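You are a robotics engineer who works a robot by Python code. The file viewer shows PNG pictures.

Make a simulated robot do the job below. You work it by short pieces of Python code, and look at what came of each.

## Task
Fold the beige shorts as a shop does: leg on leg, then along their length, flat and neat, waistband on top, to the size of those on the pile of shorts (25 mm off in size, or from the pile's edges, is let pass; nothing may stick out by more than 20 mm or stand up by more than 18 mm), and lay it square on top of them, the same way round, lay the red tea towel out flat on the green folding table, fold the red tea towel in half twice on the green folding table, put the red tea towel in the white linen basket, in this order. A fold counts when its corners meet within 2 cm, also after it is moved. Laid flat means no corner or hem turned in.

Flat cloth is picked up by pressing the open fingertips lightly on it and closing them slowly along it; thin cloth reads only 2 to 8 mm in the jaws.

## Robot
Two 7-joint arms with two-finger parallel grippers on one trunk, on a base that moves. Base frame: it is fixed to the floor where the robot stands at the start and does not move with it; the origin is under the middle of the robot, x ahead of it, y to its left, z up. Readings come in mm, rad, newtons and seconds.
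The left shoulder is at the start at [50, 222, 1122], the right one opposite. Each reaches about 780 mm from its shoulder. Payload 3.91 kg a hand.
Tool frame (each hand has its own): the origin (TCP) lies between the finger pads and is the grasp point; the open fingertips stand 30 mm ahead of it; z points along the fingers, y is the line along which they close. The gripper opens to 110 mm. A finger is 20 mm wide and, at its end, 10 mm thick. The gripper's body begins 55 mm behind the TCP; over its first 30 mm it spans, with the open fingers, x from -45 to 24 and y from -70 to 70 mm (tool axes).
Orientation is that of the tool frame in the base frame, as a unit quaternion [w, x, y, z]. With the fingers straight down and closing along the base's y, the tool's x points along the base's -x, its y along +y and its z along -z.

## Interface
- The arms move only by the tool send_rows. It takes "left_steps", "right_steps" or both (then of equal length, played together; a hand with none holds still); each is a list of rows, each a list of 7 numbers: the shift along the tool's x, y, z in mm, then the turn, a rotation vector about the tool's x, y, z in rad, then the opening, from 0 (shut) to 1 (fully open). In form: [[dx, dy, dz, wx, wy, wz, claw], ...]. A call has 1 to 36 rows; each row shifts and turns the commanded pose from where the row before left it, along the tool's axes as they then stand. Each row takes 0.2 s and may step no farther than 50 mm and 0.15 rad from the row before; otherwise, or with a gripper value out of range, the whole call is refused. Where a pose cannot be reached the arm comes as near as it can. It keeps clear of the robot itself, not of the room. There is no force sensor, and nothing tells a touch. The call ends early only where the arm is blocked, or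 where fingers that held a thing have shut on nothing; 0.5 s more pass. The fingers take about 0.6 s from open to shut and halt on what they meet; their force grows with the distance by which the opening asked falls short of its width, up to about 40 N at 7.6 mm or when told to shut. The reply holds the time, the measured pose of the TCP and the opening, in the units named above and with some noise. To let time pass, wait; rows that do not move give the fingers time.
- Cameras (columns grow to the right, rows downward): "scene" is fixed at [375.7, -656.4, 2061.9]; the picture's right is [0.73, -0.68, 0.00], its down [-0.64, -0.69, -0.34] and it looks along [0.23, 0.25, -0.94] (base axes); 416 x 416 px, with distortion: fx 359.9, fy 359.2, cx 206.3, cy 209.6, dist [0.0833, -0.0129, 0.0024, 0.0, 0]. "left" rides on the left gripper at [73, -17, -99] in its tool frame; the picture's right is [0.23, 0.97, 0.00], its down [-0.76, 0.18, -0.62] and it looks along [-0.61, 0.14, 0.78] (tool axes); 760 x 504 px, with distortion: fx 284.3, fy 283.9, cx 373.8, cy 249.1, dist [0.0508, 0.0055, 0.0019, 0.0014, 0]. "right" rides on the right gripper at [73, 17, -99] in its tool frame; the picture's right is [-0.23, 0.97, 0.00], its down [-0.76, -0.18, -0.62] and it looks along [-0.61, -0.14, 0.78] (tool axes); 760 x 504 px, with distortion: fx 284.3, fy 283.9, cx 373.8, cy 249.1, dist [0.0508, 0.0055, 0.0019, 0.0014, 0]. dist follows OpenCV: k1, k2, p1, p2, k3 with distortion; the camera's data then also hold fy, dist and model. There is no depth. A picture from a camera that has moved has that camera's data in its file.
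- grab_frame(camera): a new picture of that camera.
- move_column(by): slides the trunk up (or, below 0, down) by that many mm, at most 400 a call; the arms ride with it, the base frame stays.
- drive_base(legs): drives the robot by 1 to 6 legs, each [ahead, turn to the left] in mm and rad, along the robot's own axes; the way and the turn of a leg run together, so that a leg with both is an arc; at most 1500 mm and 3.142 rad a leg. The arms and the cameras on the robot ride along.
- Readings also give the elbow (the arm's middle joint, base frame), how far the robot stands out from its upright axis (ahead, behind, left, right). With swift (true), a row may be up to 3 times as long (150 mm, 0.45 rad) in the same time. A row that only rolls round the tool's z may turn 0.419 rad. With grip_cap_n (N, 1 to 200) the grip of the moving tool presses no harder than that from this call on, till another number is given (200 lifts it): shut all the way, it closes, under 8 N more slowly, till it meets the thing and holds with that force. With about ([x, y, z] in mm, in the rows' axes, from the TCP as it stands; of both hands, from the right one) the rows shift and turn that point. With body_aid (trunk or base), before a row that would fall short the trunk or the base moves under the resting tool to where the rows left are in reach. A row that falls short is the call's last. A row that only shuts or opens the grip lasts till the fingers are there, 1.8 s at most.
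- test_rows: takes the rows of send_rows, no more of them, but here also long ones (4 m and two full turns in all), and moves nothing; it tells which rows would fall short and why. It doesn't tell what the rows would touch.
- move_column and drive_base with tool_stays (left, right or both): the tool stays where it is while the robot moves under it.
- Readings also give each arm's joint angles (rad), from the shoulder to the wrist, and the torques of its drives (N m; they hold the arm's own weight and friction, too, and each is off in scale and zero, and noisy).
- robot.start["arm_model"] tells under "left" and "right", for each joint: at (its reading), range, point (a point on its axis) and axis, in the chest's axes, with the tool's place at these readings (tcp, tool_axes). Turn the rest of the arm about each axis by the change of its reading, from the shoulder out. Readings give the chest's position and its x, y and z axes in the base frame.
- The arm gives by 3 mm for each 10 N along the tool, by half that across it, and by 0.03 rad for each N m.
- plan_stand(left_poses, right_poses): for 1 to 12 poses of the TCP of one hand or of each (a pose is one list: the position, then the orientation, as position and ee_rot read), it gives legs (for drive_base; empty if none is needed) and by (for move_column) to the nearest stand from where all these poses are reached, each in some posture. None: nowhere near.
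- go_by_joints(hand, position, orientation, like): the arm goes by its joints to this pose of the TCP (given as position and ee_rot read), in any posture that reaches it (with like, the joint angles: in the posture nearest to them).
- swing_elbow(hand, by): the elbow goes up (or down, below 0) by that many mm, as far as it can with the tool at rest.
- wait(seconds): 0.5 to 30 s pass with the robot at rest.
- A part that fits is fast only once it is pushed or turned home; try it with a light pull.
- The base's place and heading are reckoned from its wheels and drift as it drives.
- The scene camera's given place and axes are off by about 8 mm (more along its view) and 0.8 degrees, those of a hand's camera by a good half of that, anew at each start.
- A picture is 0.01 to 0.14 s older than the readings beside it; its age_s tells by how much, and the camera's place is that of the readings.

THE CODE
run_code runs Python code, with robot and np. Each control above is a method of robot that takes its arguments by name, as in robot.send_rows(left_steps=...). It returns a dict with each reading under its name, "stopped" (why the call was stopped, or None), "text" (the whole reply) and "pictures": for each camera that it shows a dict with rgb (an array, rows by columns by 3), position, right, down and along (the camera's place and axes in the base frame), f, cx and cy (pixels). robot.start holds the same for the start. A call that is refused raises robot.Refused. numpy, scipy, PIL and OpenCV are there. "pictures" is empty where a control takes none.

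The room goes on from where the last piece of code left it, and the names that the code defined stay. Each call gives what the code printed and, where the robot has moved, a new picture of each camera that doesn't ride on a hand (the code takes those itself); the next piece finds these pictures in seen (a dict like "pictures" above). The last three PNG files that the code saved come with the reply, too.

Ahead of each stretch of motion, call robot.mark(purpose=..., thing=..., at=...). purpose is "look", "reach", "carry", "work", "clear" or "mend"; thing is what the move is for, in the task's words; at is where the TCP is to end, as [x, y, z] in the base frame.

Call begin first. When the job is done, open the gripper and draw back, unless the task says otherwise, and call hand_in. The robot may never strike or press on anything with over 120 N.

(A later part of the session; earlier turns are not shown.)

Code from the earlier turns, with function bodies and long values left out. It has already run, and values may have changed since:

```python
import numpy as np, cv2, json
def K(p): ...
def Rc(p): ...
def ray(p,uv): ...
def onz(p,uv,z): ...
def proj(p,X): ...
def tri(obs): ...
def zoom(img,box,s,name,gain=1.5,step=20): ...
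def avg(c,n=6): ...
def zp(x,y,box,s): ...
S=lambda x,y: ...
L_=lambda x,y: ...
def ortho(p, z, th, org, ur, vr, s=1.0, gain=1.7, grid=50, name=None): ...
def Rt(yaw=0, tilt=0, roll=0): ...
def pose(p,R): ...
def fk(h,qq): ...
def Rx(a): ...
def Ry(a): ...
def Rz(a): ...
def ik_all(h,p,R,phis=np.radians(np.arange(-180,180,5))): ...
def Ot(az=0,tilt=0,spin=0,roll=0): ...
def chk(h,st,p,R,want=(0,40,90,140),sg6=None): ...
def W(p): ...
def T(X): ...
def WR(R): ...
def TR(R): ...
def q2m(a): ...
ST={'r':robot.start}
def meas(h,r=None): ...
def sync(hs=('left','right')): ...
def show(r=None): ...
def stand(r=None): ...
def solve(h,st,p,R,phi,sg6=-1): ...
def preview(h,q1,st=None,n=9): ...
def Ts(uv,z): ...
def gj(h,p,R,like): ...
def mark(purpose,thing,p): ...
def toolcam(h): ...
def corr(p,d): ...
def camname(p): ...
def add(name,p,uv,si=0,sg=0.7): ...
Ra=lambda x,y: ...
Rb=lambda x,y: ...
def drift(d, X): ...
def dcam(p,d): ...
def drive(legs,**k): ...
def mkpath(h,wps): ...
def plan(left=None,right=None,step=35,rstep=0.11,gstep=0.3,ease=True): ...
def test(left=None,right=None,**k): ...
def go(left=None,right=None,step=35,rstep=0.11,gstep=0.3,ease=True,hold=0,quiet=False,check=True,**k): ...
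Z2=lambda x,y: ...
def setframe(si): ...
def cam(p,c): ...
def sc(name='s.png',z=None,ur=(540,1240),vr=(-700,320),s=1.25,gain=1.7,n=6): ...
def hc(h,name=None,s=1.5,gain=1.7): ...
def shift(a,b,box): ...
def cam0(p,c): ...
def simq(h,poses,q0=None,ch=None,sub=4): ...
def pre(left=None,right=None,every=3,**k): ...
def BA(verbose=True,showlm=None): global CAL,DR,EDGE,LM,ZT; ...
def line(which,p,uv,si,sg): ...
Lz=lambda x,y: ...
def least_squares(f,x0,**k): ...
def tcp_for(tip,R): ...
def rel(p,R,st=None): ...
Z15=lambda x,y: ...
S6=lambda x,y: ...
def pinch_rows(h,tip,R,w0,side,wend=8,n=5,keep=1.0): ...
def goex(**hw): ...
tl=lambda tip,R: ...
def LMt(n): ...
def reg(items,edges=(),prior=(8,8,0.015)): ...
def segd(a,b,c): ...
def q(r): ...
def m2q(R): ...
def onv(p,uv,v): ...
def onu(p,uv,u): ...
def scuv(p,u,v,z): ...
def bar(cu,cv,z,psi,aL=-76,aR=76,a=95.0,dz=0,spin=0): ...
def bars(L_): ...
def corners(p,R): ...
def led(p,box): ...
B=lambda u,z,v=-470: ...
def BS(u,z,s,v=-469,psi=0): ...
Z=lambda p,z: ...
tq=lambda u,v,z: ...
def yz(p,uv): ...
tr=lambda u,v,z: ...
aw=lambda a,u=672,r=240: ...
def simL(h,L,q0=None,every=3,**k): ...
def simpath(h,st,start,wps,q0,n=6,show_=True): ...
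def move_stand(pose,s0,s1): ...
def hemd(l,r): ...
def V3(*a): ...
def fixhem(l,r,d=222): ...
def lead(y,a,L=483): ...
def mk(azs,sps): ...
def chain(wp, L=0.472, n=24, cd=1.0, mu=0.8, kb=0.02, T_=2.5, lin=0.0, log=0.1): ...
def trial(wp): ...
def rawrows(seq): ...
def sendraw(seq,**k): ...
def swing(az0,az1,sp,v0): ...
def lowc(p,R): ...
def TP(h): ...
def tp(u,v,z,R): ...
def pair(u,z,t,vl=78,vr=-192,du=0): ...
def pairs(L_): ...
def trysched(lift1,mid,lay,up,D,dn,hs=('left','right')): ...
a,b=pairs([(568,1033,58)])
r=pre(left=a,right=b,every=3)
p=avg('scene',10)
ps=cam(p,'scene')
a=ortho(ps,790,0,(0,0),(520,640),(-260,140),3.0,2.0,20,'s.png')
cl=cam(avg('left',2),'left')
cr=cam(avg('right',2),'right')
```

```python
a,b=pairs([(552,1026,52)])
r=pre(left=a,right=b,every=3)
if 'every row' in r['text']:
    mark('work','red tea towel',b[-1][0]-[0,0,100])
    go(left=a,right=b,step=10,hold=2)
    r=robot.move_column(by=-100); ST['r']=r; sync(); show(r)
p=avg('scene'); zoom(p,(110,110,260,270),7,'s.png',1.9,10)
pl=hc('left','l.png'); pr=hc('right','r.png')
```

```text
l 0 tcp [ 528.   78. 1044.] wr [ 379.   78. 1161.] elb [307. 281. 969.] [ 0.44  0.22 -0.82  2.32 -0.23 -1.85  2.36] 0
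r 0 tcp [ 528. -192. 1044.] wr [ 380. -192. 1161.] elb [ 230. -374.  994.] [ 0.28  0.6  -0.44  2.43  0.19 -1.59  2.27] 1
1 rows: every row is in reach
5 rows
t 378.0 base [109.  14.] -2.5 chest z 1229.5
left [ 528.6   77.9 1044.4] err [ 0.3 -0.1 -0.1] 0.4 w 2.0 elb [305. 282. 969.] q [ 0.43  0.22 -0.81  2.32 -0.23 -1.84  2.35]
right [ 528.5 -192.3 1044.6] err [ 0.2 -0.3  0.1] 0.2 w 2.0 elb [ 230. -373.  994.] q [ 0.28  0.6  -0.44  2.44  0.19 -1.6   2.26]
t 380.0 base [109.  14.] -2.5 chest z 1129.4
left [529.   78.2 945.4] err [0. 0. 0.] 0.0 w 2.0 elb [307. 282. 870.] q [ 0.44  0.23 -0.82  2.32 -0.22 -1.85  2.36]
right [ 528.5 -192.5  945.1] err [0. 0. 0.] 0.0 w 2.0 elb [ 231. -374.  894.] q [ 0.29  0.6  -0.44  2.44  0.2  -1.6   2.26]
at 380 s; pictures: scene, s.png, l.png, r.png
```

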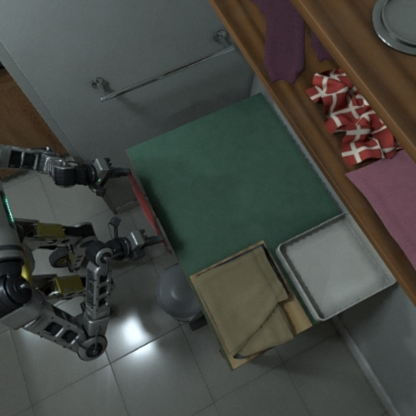

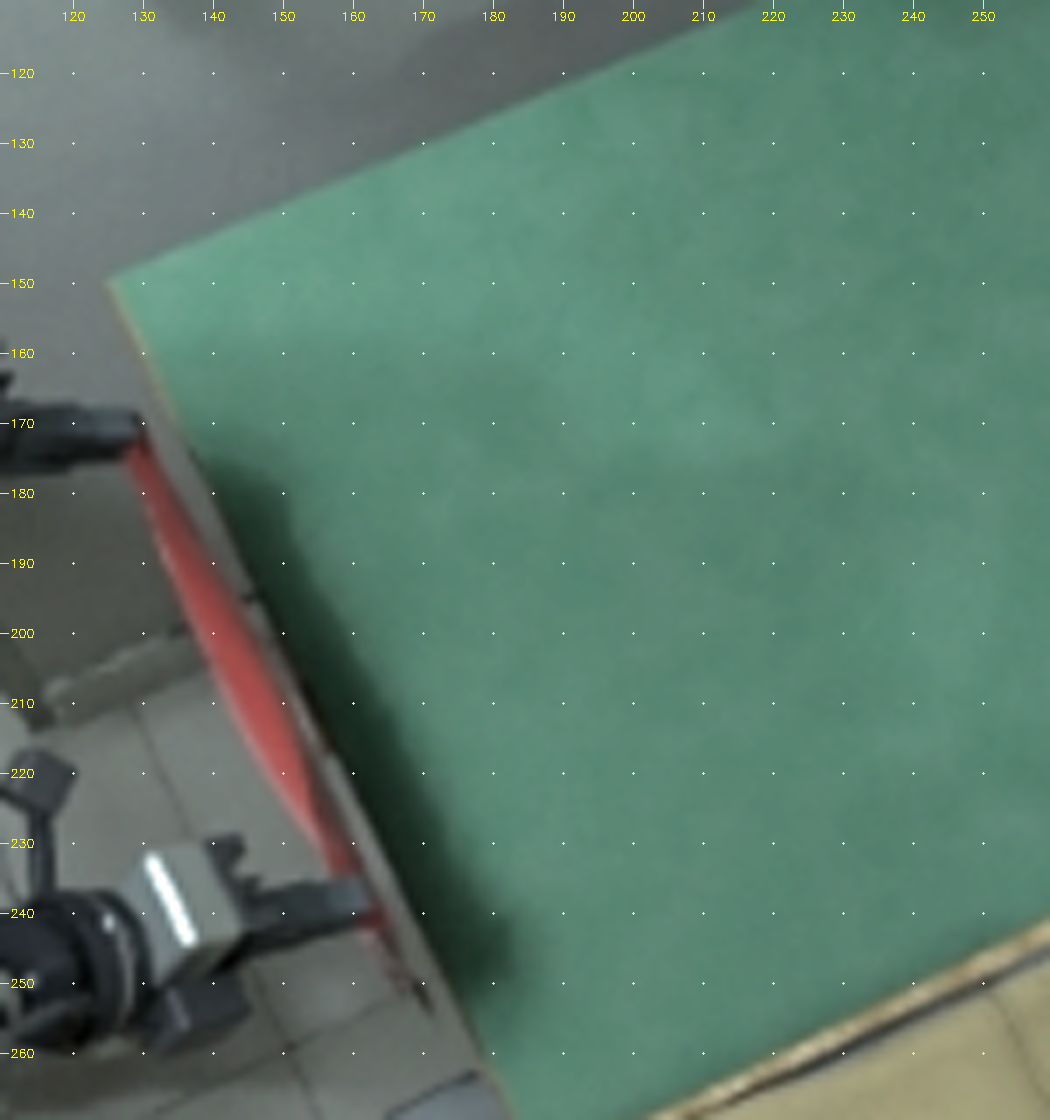

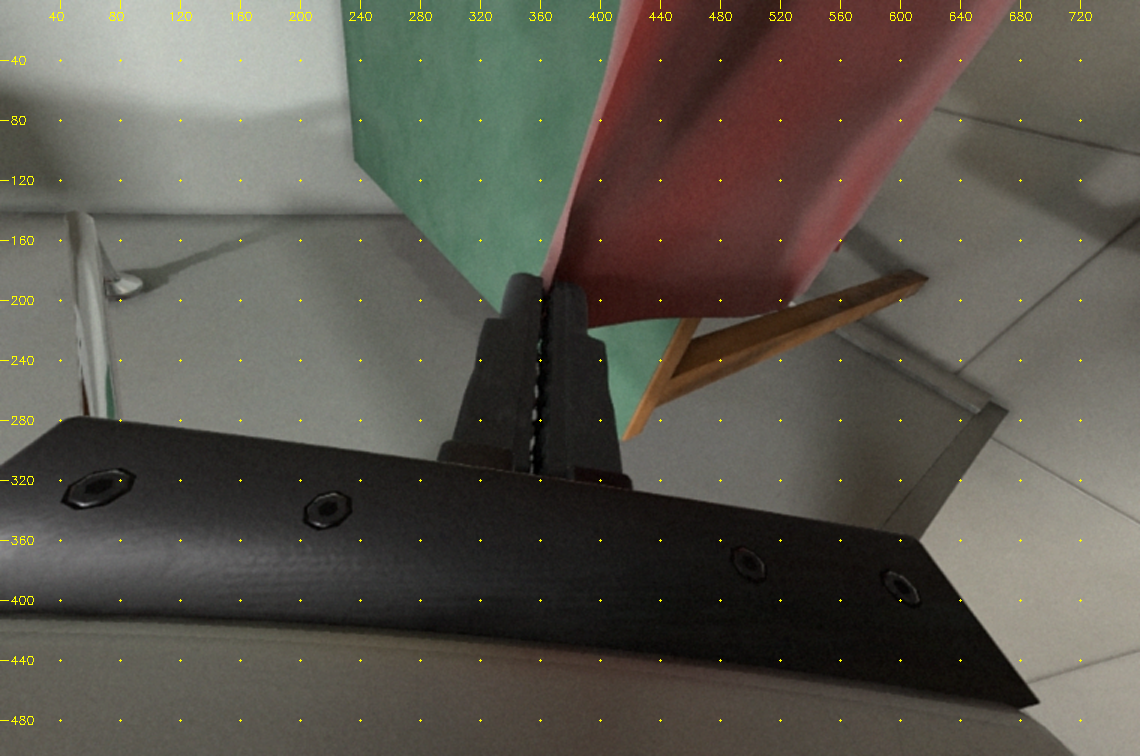

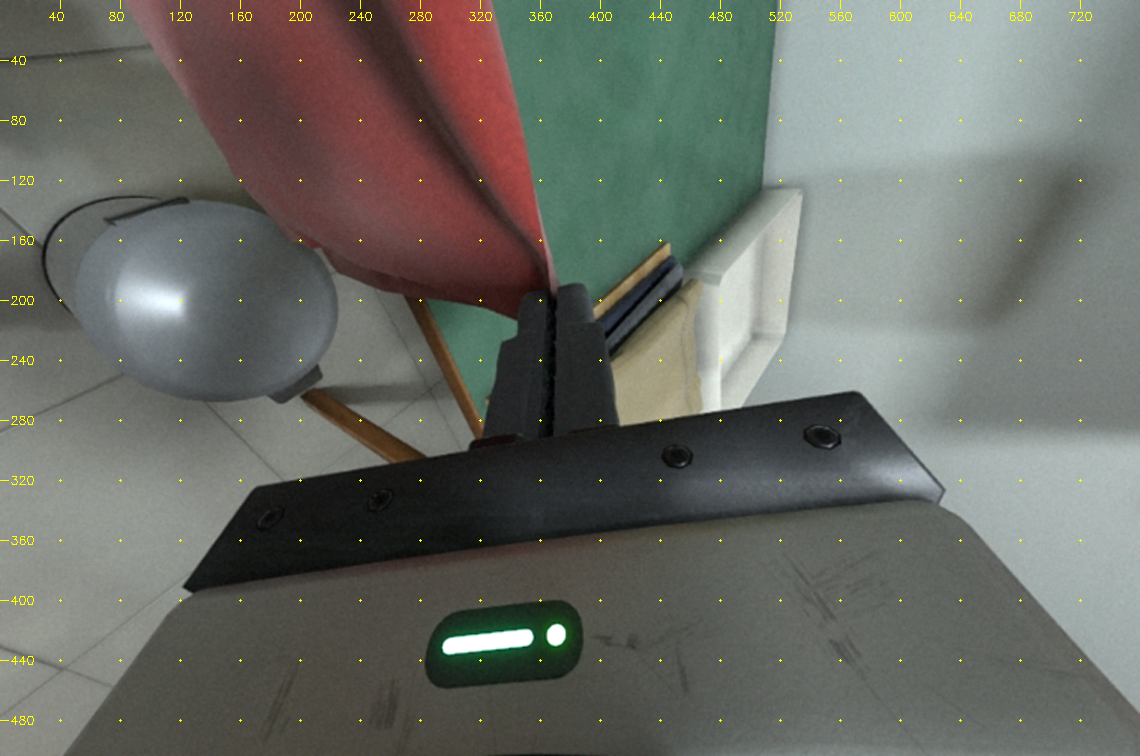

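```python
a,b=pairs([(635,922,48),(708,882,40),(762,832,32),(786,802,28)])
r=pre(left=a,right=b,every=3)
if 'every row' in r['text']:
    mark('work','red tea towel',b[-1][0])
    go(left=a,right=b,step=24)
p=sc('s.png',ur=(500,950),vr=(-400,260),s=1.8)
pl=hc('left','l.png'); pr=hc('right','r.png')
```

```text
l 0 tcp [547.  78. 945.] wr [ 398.   79. 1064.] elb [315. 280. 874.] [ 0.47  0.22 -0.78  2.26 -0.18 -1.82  2.34] 0
l 3 tcp [638.  78. 935.] wr [ 503.   78. 1069.] elb [357. 261. 900.] [ 0.63  0.16 -0.64  1.89  0.   -1.69  2.26] 0
l 6 tcp [718.  78. 883.] wr [ 606.   78. 1037.] elb [390. 237. 930.] [ 0.78  0.08 -0.59  1.4   0.13 -1.5   2.17] 0
l 9 tcp [772.  78. 828.] wr [683.  78. 996.] elb [422. 201. 977.] [ 0.98 -0.04 -0.56  0.81  0.21 -1.27  2.06] 0
r 0 tcp [ 546. -192.  945.] wr [ 399. -192. 1064.] elb [ 244. -369.  896.] [ 0.34  0.58 -0.45  2.37  0.22 -1.59  2.24] 0
r 3 tcp [ 638. -192.  935.] wr [ 503. -192. 1069.] elb [ 309. -339.  913.] [ 0.59  0.46 -0.49  1.96  0.32 -1.54  2.13] 0
r 6 tcp [ 718. -192.  883.] wr [ 606. -192. 1037.] elb [ 358. -302.  938.] [ 0.78  0.32 -0.54  1.44  0.38 -1.41  2.  ] 0
r 9 tcp [ 772. -192.  828.] wr [ 683. -192.  996.] elb [ 402. -256.  978.] [ 0.98  0.16 -0.57  0.85  0.42 -1.22  1.85] 0
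10 rows: every row is in reach
13 rows
t 383.3 base [109.  14.] -2.5 chest z 1129.6
left [771.3  79.  826.5] err [-0.7  1.  -2. ] 0.4 w 1.9 elb [421. 199. 975.] q [ 0.97 -0.05 -0.53  0.81  0.19 -1.27  2.05]
right [ 772.  -191.4  828.6] err [0.1 0.6 0.1] 0.5 w 1.9 elb [ 401. -256.  977.] q [ 0.97  0.16 -0.56  0.85  0.42 -1.22  1.84]
at 383 s; pictures: scene, s.png, l.png, r.png
```

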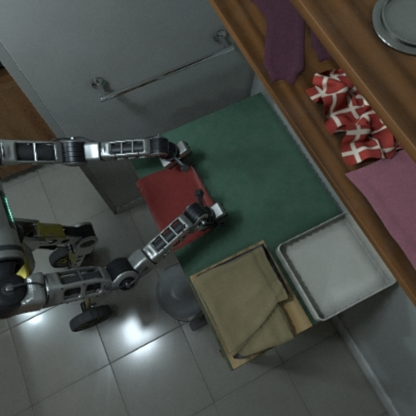

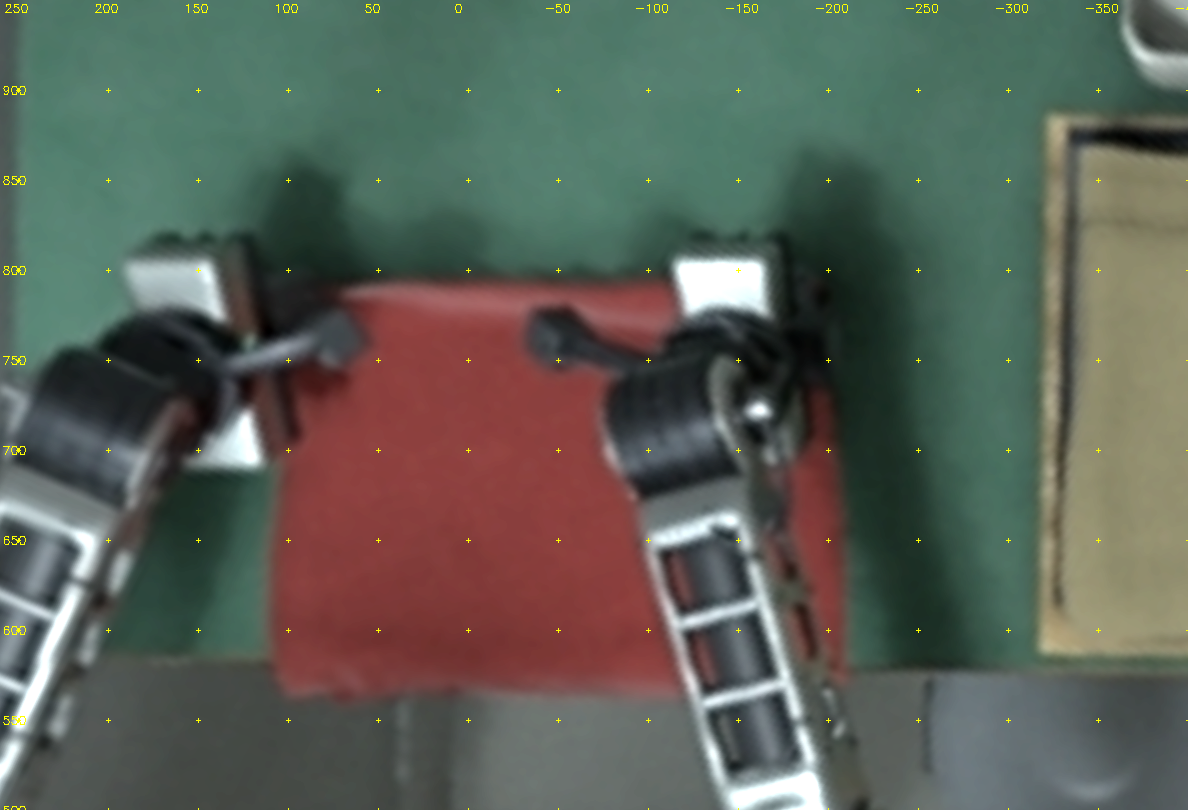

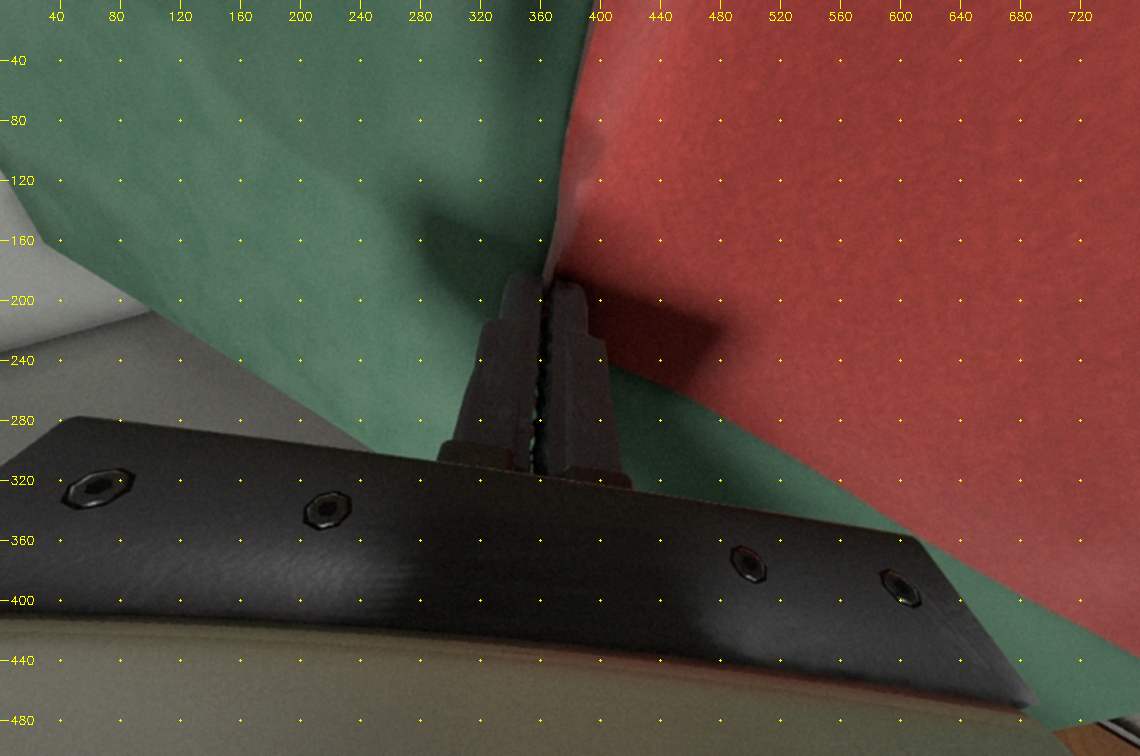

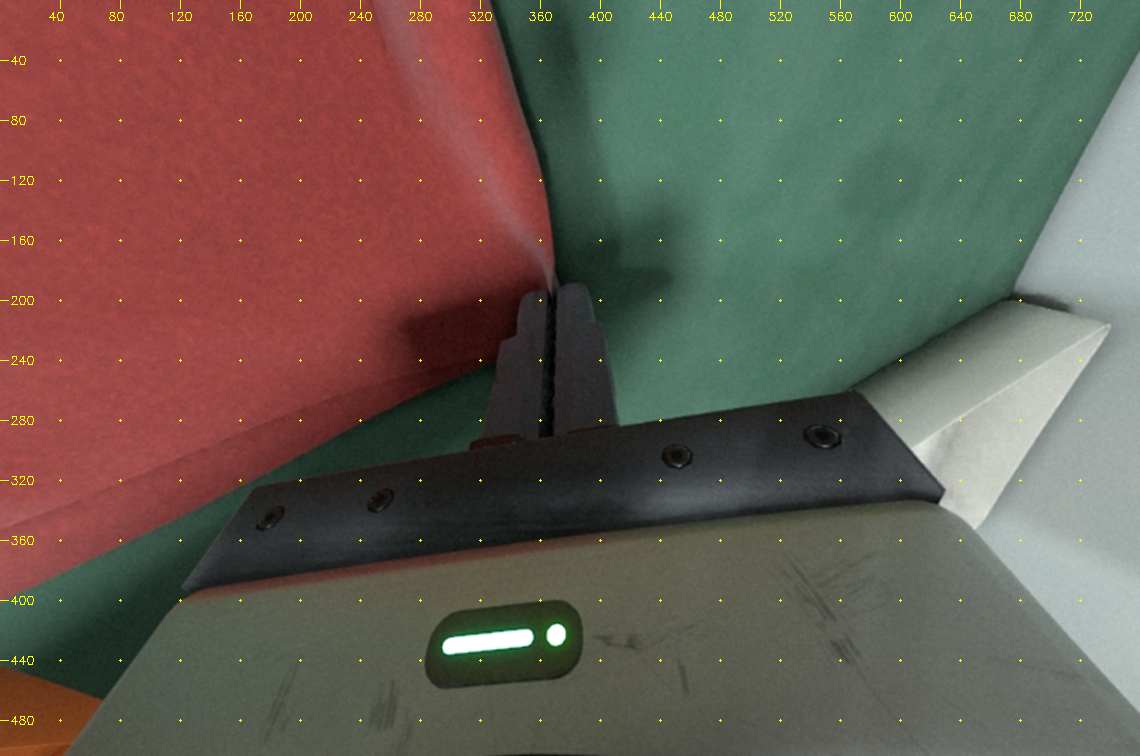

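```python
a,b=pairs([(789,793,28)])
mark('work','red tea towel',b[-1][0])
go(left=a,right=b,quiet=True)
A,B=a[0][1],b[0][1]; fw=V3(np.cos(np.radians(28)),0,np.sin(np.radians(28))); w=16
mark('clear','red tea towel',V3(590,-170,870))
Lw=[(a[0][0]+fw*w/2,A,w/110)]; Rw=[(b[0][0]+fw*w/2,B,w/110)]
go(left=Lw,right=Rw,hold=1,quiet=True)
A2,B2=Ot(0,32,90),Ot(0,32,270)
Lw=[(tp(808,78,800,A2),A2,w/110),(tp(805,76,830,A2),A2,0.2),(tp(795,70,860,Ot(0,33,70)),Ot(0,33,70),0.3),(tp(790,66,868,Ot(0,33,50)),Ot(0,33,50),0.36)]
B3=Ot(0,8,270)
Rw=[(tp(808,-192,800,B2),B2,w/110),(tp(795,-192,832,B2),B2,0.12),(tp(700,-185,850,Ot(0,22,270)),Ot(0,22,270),0.),(tp(605,-172,835,B3),B3,0.)]
r=pre(left=Lw,right=Rw,every=3)
if 'every row' in r['text']: go(left=Lw,right=Rw)
p=sc('s.png',ur=(500,950),vr=(-400,260),s=1.8)
pl=hc('left','l.png'); pr=hc('right','r.png')
```

```text
l 0 tcp [792.  78. 825.] wr [693.  78. 987.] elb [427. 191. 988.] [ 1.01 -0.08 -0.53  0.68  0.17 -1.14  2.05] 0
l 3 tcp [782.  72. 878.] wr [ 680.   72. 1038.] elb [429. 205. 987.] [ 1.02 -0.03 -0.58  0.9   0.2  -1.31  1.88] 0
l 6 tcp [775.  68. 891.] wr [ 672.   68. 1050.] elb [431. 214. 990.] [ 1.03  0.01 -0.65  0.97  0.26 -1.36  1.61] 0
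l 8 tcp [774.  66. 893.] wr [ 670.   66. 1052.] elb [432. 218. 992.] [ 1.04  0.02 -0.69  0.98  0.29 -1.36  1.47] 0
r 0 tcp [ 792. -192.  825.] wr [ 693. -192.  987.] elb [ 409. -245.  987.] [ 1.01  0.12 -0.56  0.72  0.4  -1.1   1.82] 0
r 3 tcp [ 728. -189.  874.] wr [ 645. -189. 1045.] elb [ 385. -281.  961.] [ 0.89  0.24 -0.54  1.22  0.44 -1.5   1.93] 0
r 6 tcp [ 641. -179.  874.] wr [ 593. -179. 1058.] elb [ 359. -296.  936.] [ 0.77  0.3  -0.52  1.53  0.52 -1.84  2.03] 0
r 8 tcp [ 601. -172.  865.] wr [ 574. -172. 1053.] elb [ 351. -312.  935.] [ 0.76  0.36 -0.6   1.62  0.65 -1.93  2.15] 0
9 rows: every row is in reach
9 rows
t 386.9 base [109.  14.] -2.5 chest z 1129.4
left [772.6  66.9 891.6] err [-1.   0.9 -1.6] 0.2 w 40.0 elb [432. 220. 992.] q [ 1.04  0.03 -0.71  0.99  0.3  -1.36  1.48]
right [ 600.9 -172.2  864.4] err [ 0.1 -0.2 -0.3] 0.2 w 0.0 elb [ 350. -308.  932.] q [ 0.74  0.35 -0.58  1.62  0.62 -1.94  2.13]
at 387 s; pictures: scene, s.png, l.png, r.png
```

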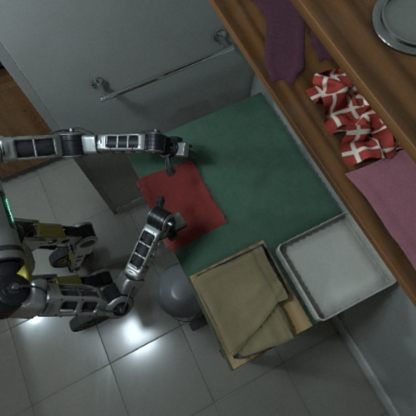

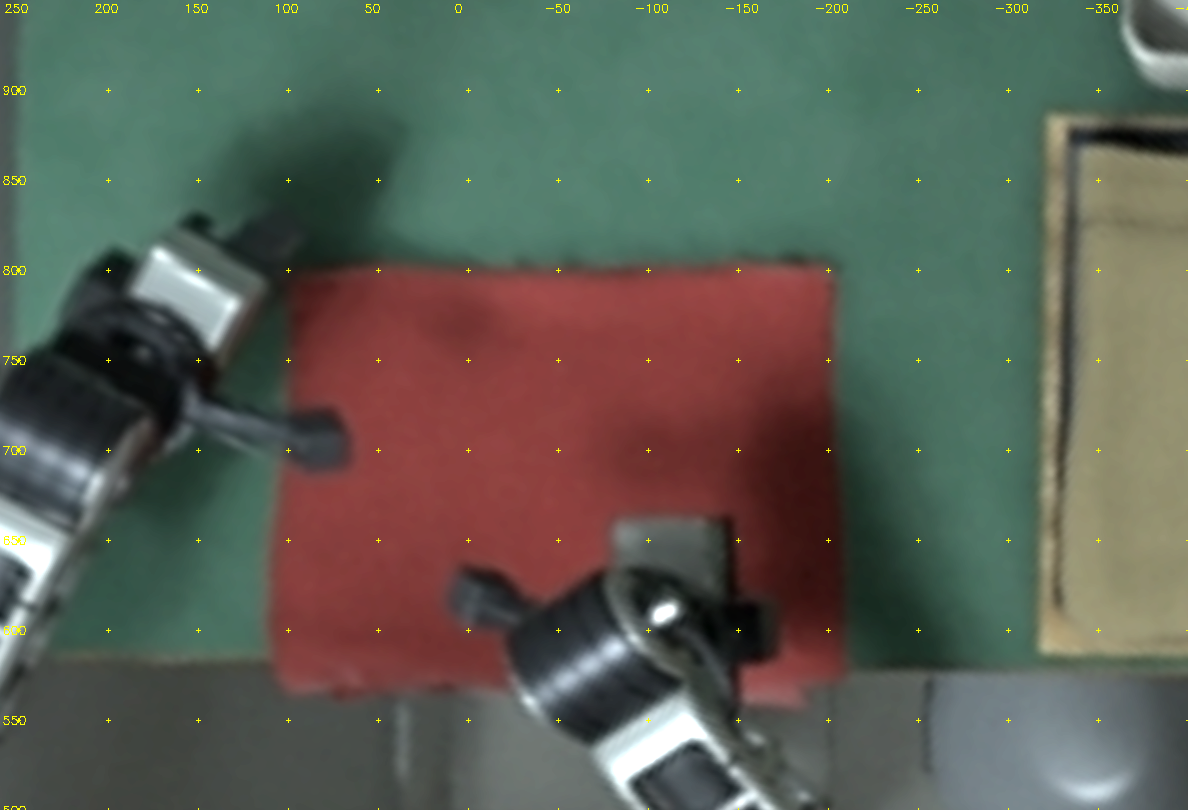

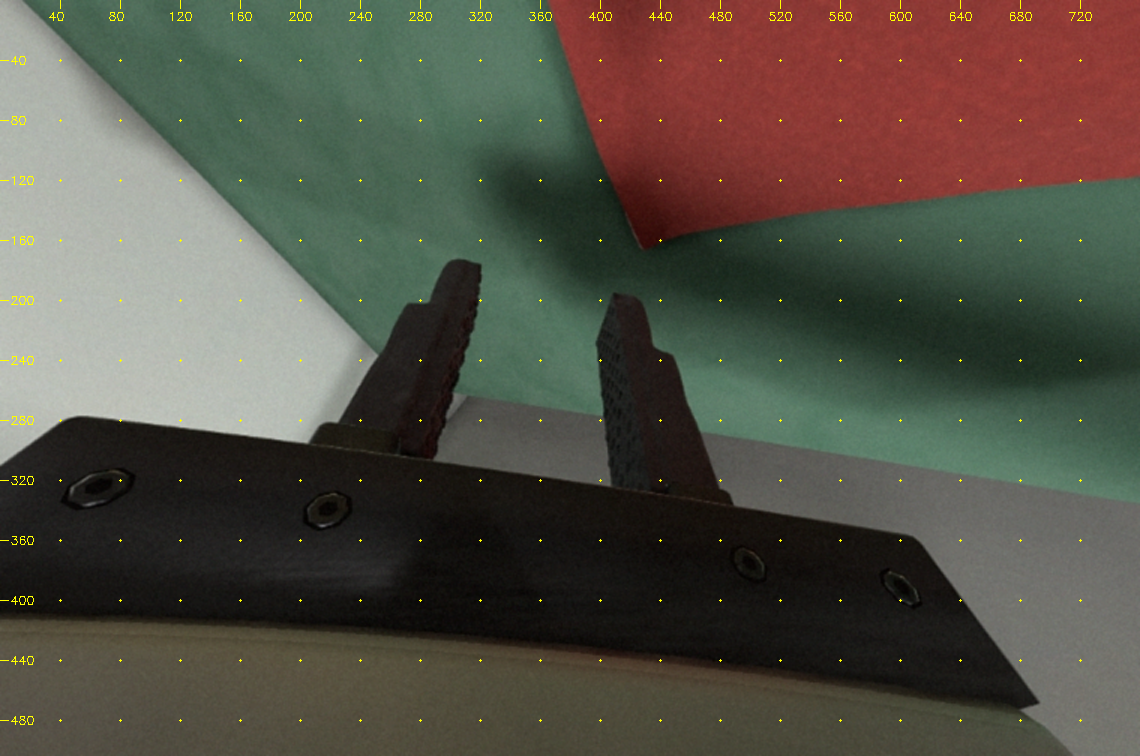

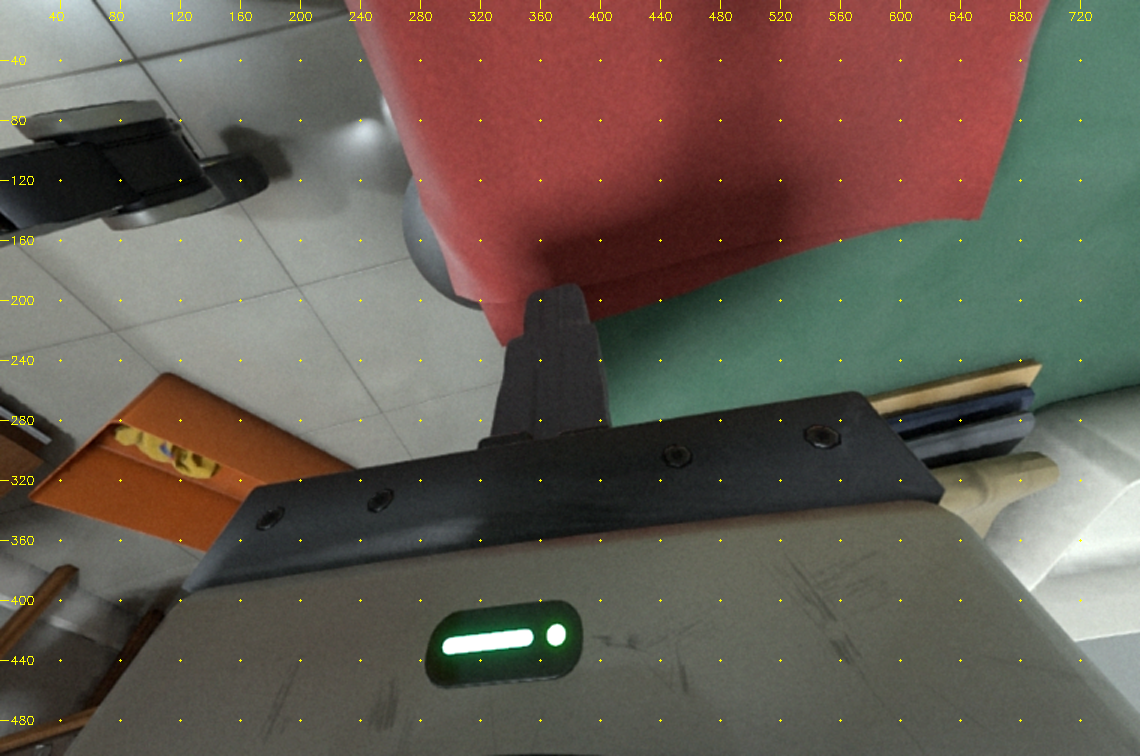

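```python
pr2=avg('right',6); cr=cam(pr2,'right'); zoom(pr2,(270,140,470,260),6,'r.png',2.2,10)
p=cam(avg('scene',12),'scene'); ortho(p,778,0,(0,0),(530,640),(-240,140),3.2,2.2,20,'s.png')
for n,uv in (('top',(303,198)),('bot',(335,231)),('creaseR',(653,146)),('hem',(240,20)),('hem',(270,110))): print(n,onz(cr,uv,781).round(1),onz(cr,uv,772).round(1))
print('creaseL',onz(pl,(430,165),784).round(1))
for uv in ((700,243),(690,250)): print(onz(cr,uv,ZT+8).round())
print(LMt('boardFL'),LMt('boardNL'))
```

```text
top [ 559.7 -179.   781. ] [ 557.5 -183.   772. ]
bot [ 572.5 -213.   781. ] [ 570.9 -218.5  772. ]
creaseR [ 815.2 -217.2  781. ] [ 825.1 -222.9  772. ]
hem [567.3 -81.7 781. ] [565.5 -81.1 772. ]
hem [ 563.  -121.1  781. ] [ 561.  -122.4  772. ]
creaseL [799.4  97.5 784. ]
[ 890. -331.  786.]
[ 884. -337.  786.]
[ 883.004 -323.1    787.652] [ 587.197 -317.965  782.25 ]
at 387 s; pictures: r.png, s.png
```

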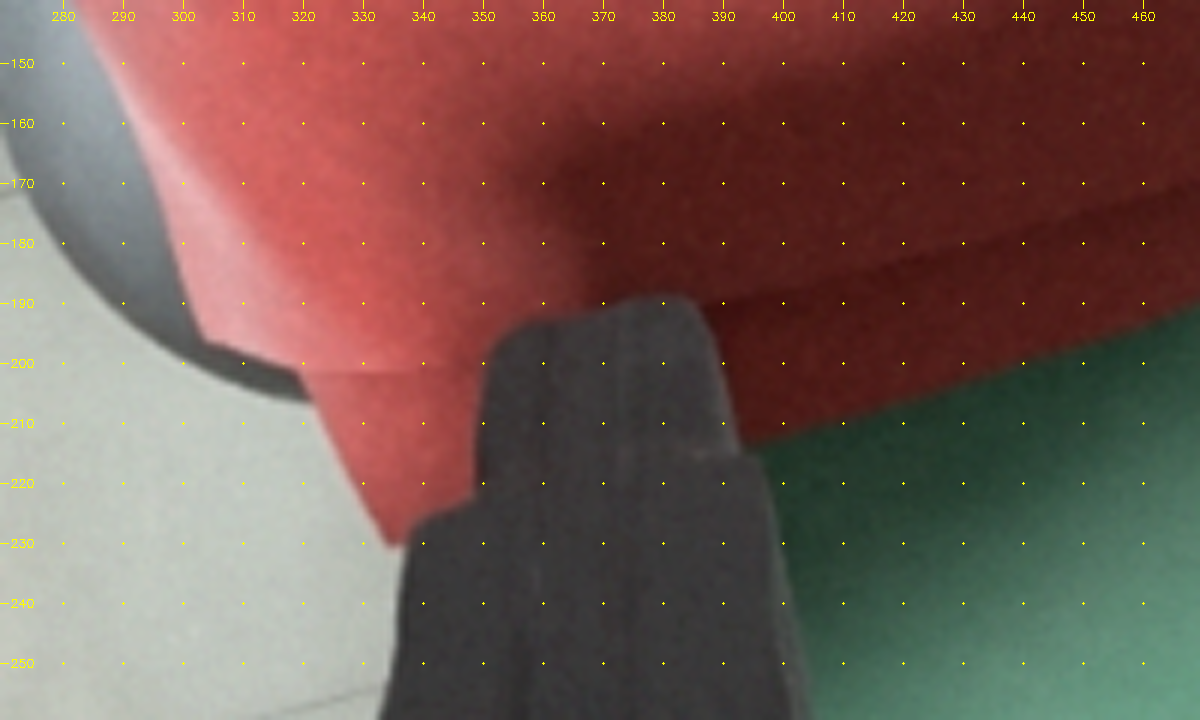

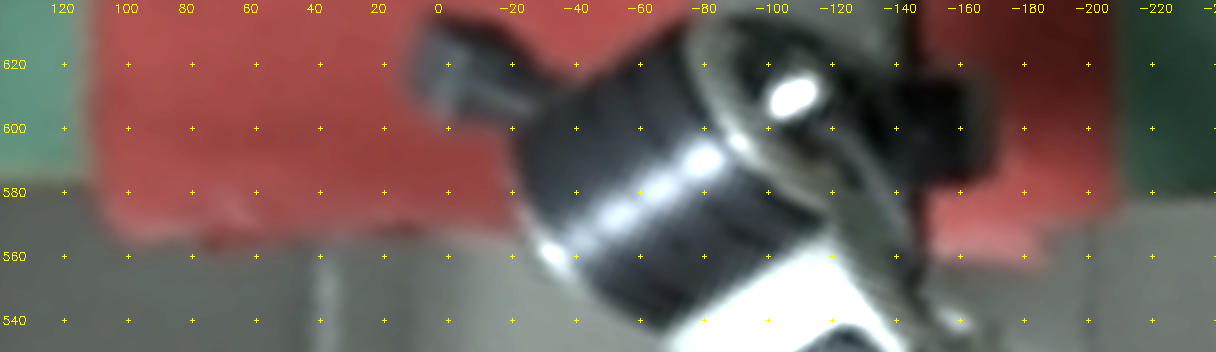

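```python
B3=Ot(0,8,270)
mark('work','red tea towel',tp(607,-193,784,B3))
go(right=[(tp(603,-167,798,B3),B3,0.),(tp(603,-167,784,B3),B3,0.)],step=18)
go(right=[(tp(607,-193,784,B3),B3,0.)],step=6)
pr2=avg('right',4); cr=cam(pr2,'right'); zoom(pr2,(200,100,520,280),4,'r.png',2.2,20)
p=cam(avg('scene',12),'scene'); ortho(p,778,0,(0,0),(530,830),(-240,140),3.0,2.2,20,'s.png')
```

```text
4 rows
t 388.1 base [109.  14.] -2.5 chest z 1129.4
left [772.4  66.7 891.1] err [-1.2  0.7 -2.1] 0.3 w 40.0 elb [432. 220. 991.] q [ 1.04  0.03 -0.71  0.99  0.3  -1.36  1.48]
right [ 599.1 -166.9  813.4] err [ 0.3  0.1 -0.3] 0.1 w 0.0 elb [ 334. -305.  915.] q [ 0.66  0.34 -0.61  1.56  0.57 -1.81  2.12]
6 rows
t 389.8 base [109.  14.] -2.5 chest z 1129.3
left [772.6  66.9 891. ] err [-1.   0.9 -2.2] 0.3 w 40.0 elb [432. 220. 991.] q [ 1.04  0.03 -0.71  0.99  0.3  -1.36  1.48]
right [ 602.9 -192.3  813.6] err [ 0.1  0.7 -0.1] 0.1 w 0.0 elb [ 330. -318.  918.] q [ 0.66  0.38 -0.57  1.55  0.59 -1.8   2.07]
at 390 s; pictures: scene, r.png, s.png
```

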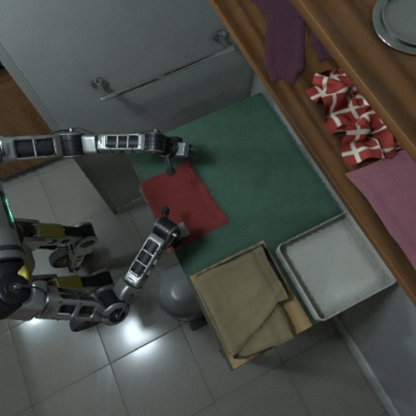

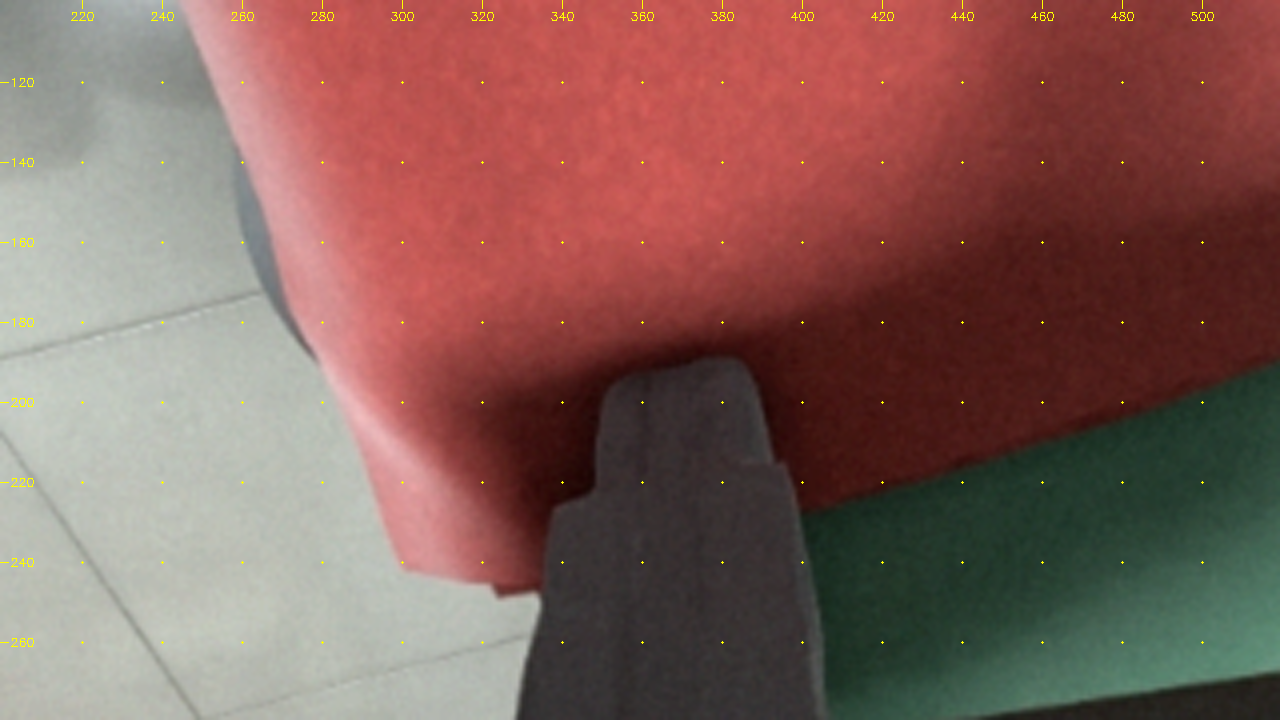

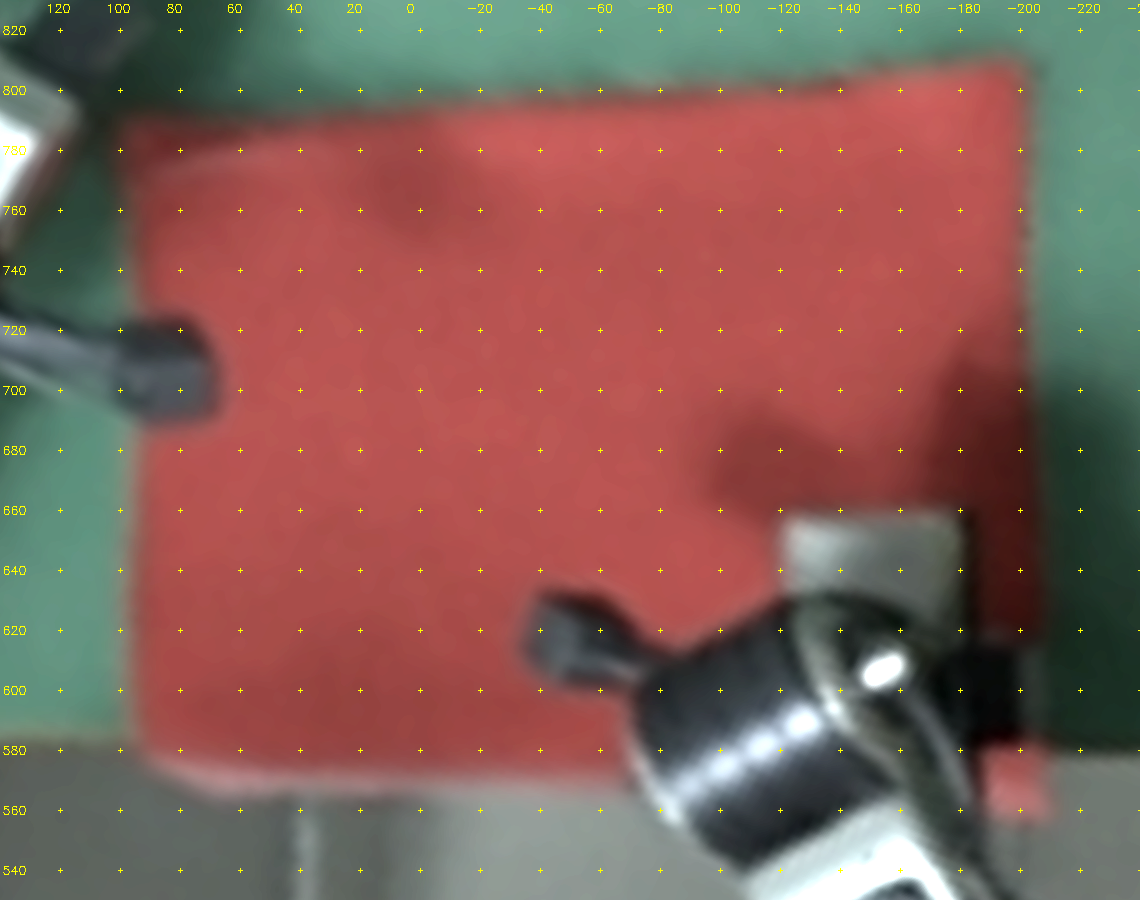

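```python
A=Ot(0,32,0)
mark('work','red tea towel',tcp_for((784,55,782.6),A))
go(left=[(tcp_for((772,56,805),Ot(0,32,8)),Ot(0,32,8),0.),(tcp_for((769,55,782.6),A),A,0.)],step=22,rstep=0.13)
go(left=[(tcp_for((785,55,782.6),A),A,0.)],right=[(tp(618,-195,784,B3),B3,0.)],step=5)
pr2=avg('right',4); cr=cam(pr2,'right'); zoom(pr2,(200,100,520,280),4,'r.png',2.2,20)
pl=hc('left','l.png')
p=cam(avg('scene',12),'scene'); ortho(p,778,0,(0,0),(530,830),(-240,140),3.0,2.2,20,'s.png')
```

```text
8 rows
t 392.0 base [109.  15.] -2.5 chest z 1129.5
left [760.4  55.8 812.2] err [-0.8  0.8 -0.9] 0.3 w 0.0 elb [424. 224. 978.] q [ 1.    0.05 -0.93  0.89  0.39 -1.17  0.74]
right [ 602.6 -192.   813.9] err [-0.2  1.   0.2] 0.1 w 0.0 elb [ 330. -318.  918.] q [ 0.66  0.38 -0.57  1.55  0.59 -1.8   2.07]
5 rows
t 393.2 base [109.  14.] -2.5 chest z 1129.4
left [775.9  55.5 812.3] err [-1.2  0.5 -0.8] 0.3 w 0.0 elb [431. 208. 991.] q [ 1.05  0.   -0.92  0.74  0.41 -1.11  0.68]
right [ 613.7 -194.3  813.6] err [-0.1  0.7 -0.1] 0.1 w 0.0 elb [ 337. -313.  922.] q [ 0.69  0.37 -0.58  1.5   0.59 -1.78  2.04]
at 393 s; pictures: scene, r.png, l.png, s.png
```

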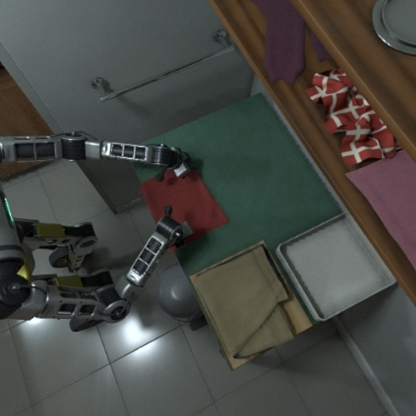

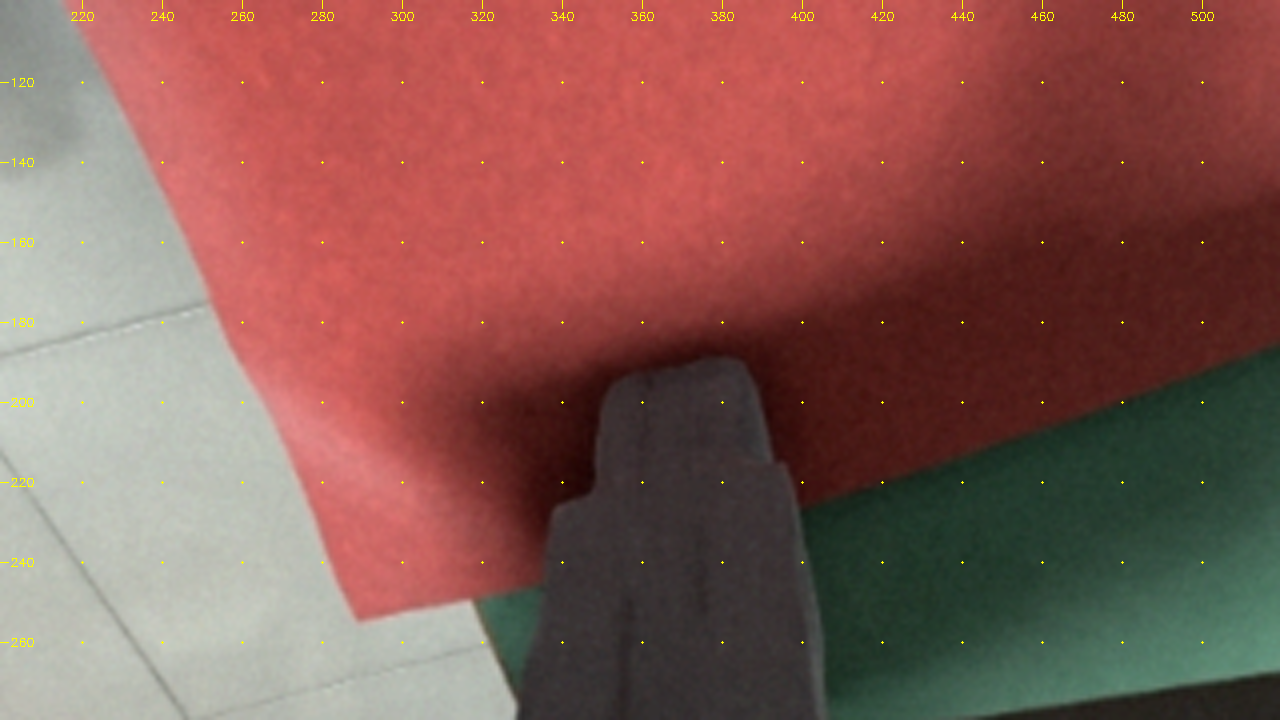

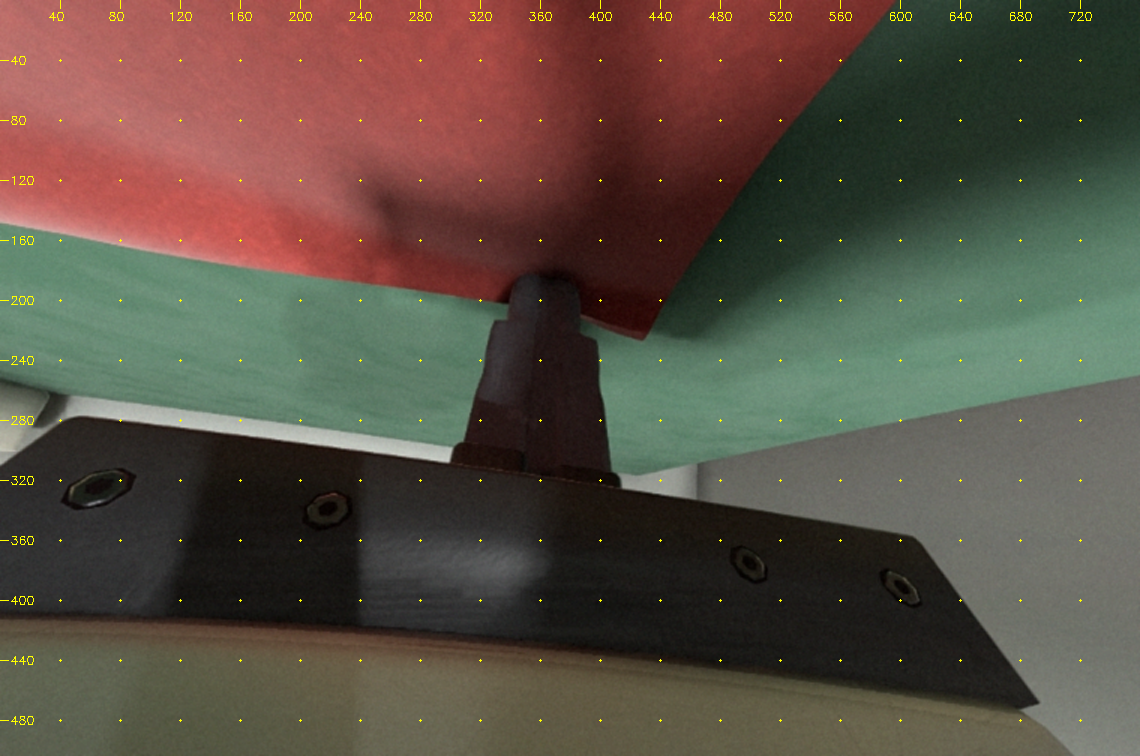

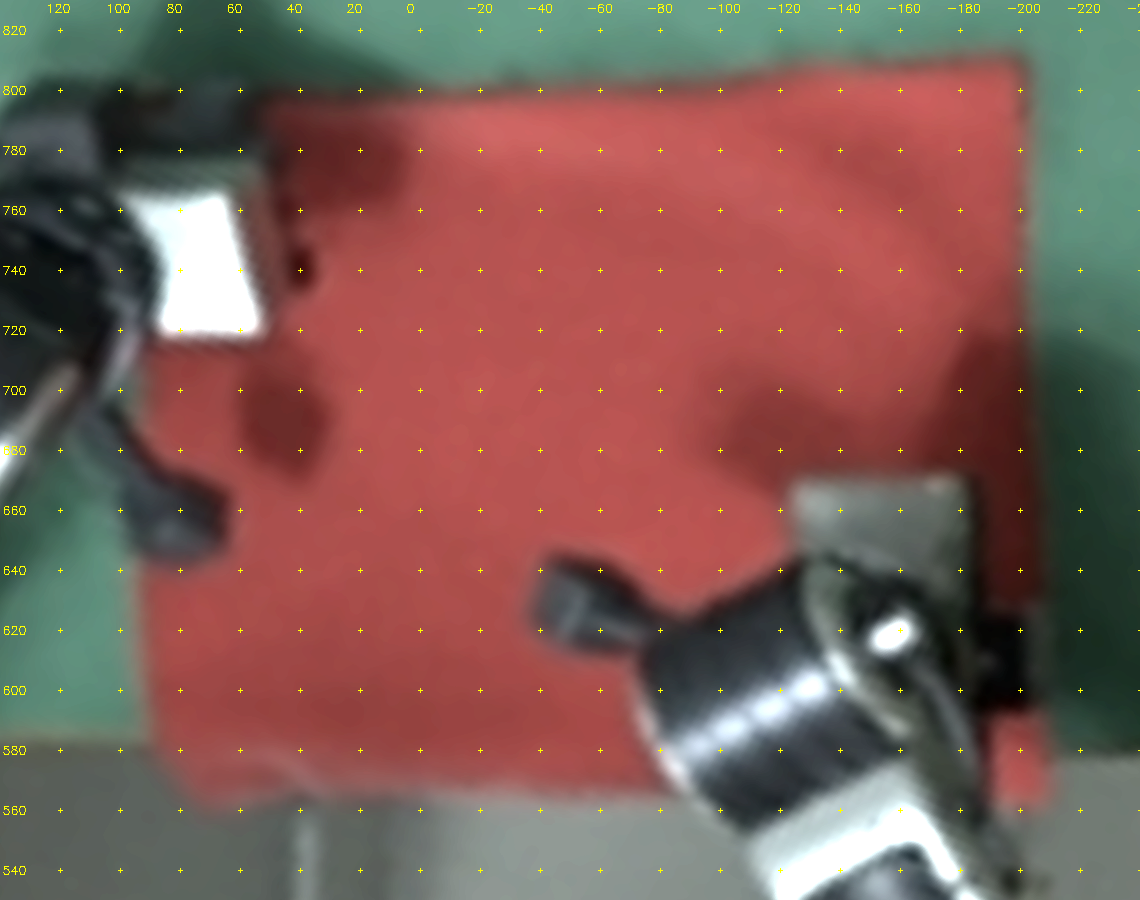

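```python
A=Ot(-3,36,0); Bh=Ot(3,90,270)
Lw=[(tcp_for((785,55,812),Ot(0,33,0)),Ot(0,33,0),0.05),(tcp_for((765,25,850),Ot(-2,36,0)),Ot(-2,36,0),0.25),(tcp_for((758,0,858),Ot(-5,38,0)),Ot(-5,38,0),0.36),(tcp_for((758,-12,858),Ot(-8,38,0)),Ot(-8,38,0),0.38)]
Rw=[(tp(616,-194,815,Ot(0,12,270)),Ot(0,12,270),0.05),(V3(560,-150,862),Ot(1,42,270),0.25),(V3(510,-95,825),Ot(2,72,270),0.4),(V3(505,-66,782),Bh,0.4)]
for x in Rw: print(lowc(*x[:2]))
r=pre(left=Lw,right=Rw,every=3,rstep=0.13)
if 'every row' in r['text']:
    mark('reach','red tea towel',Rw[-1][0])
    go(left=Lw,right=Rw,rstep=0.13)
    p=cam(avg('scene',12),'scene'); ortho(p,780,0,(0,0),(530,840),(-240,140),3.0,2.0,20,'s.png')
    pl=hc('left','l.png'); pr=hc('right','r.png')
```

```text
[ 601. -204.  812.]
[ 591. -159.  850.]
None
None
l 0 tcp [777.  55. 833.] wr [675.  55. 993.] elb [433. 213. 995.] [ 1.06  0.02 -0.91  0.8   0.42 -1.16  0.7 ] 0
l 3 tcp [764.  39. 872.] wr [ 655.   41. 1028.] elb [434. 223. 995.] [ 1.06  0.05 -0.91  0.99  0.4  -1.27  0.74] 0
l 6 tcp [751.  17. 884.] wr [ 638.   23. 1036.] elb [432. 220. 992.] [ 1.05  0.04 -0.93  1.07  0.37 -1.3   0.78] 0
l 9 tcp [747.   0. 887.] wr [ 630.   11. 1037.] elb [431. 215. 991.] [ 1.05  0.02 -0.95  1.08  0.36 -1.29  0.78] 0
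l 12 tcp [747. -10. 887.] wr [ 631.    6. 1037.] elb [432. 210. 993.] [ 1.06  0.01 -0.95  1.06  0.38 -1.26  0.73] 0
r 0 tcp [ 612. -195.  835.] wr [ 578. -195. 1022.] elb [ 336. -319.  925.] [ 0.69  0.38 -0.56  1.57  0.59 -1.81  2.06] 0
r 3 tcp [ 581. -171.  860.] wr [ 485. -172. 1023.] elb [ 286. -340.  899.] [ 0.49  0.47 -0.58  1.98  0.39 -1.65  2.21] 0
r 6 tcp [ 542. -133.  857.] wr [ 393. -137.  975.] elb [ 221. -346.  875.] [ 0.24  0.51 -0.72  2.21 -0.08 -1.37  2.4 ] 0
r 9 tcp [510. -94. 824.] wr [ 328. -100.  880.] elb [ 153. -328.  856.] [-0.01  0.46 -0.88  2.1  -0.82 -1.    2.74] 0
r 12 tcp [505. -66. 782.] wr [299. -99. 818.] elb [  43. -228.  851.] [-0.42  0.11 -0.5   1.95 -1.45 -0.35  2.92] 26
13 rows: right hand would fall short: row 12, 13 (row 12: the arm would meet the robot's body; short by 12.0 mm and 0.07 rad; another posture of the arm reaches the last pose; with body_aid the robot looks for a place from which the rows are in reach)
at 393 s; pictures: scene
```

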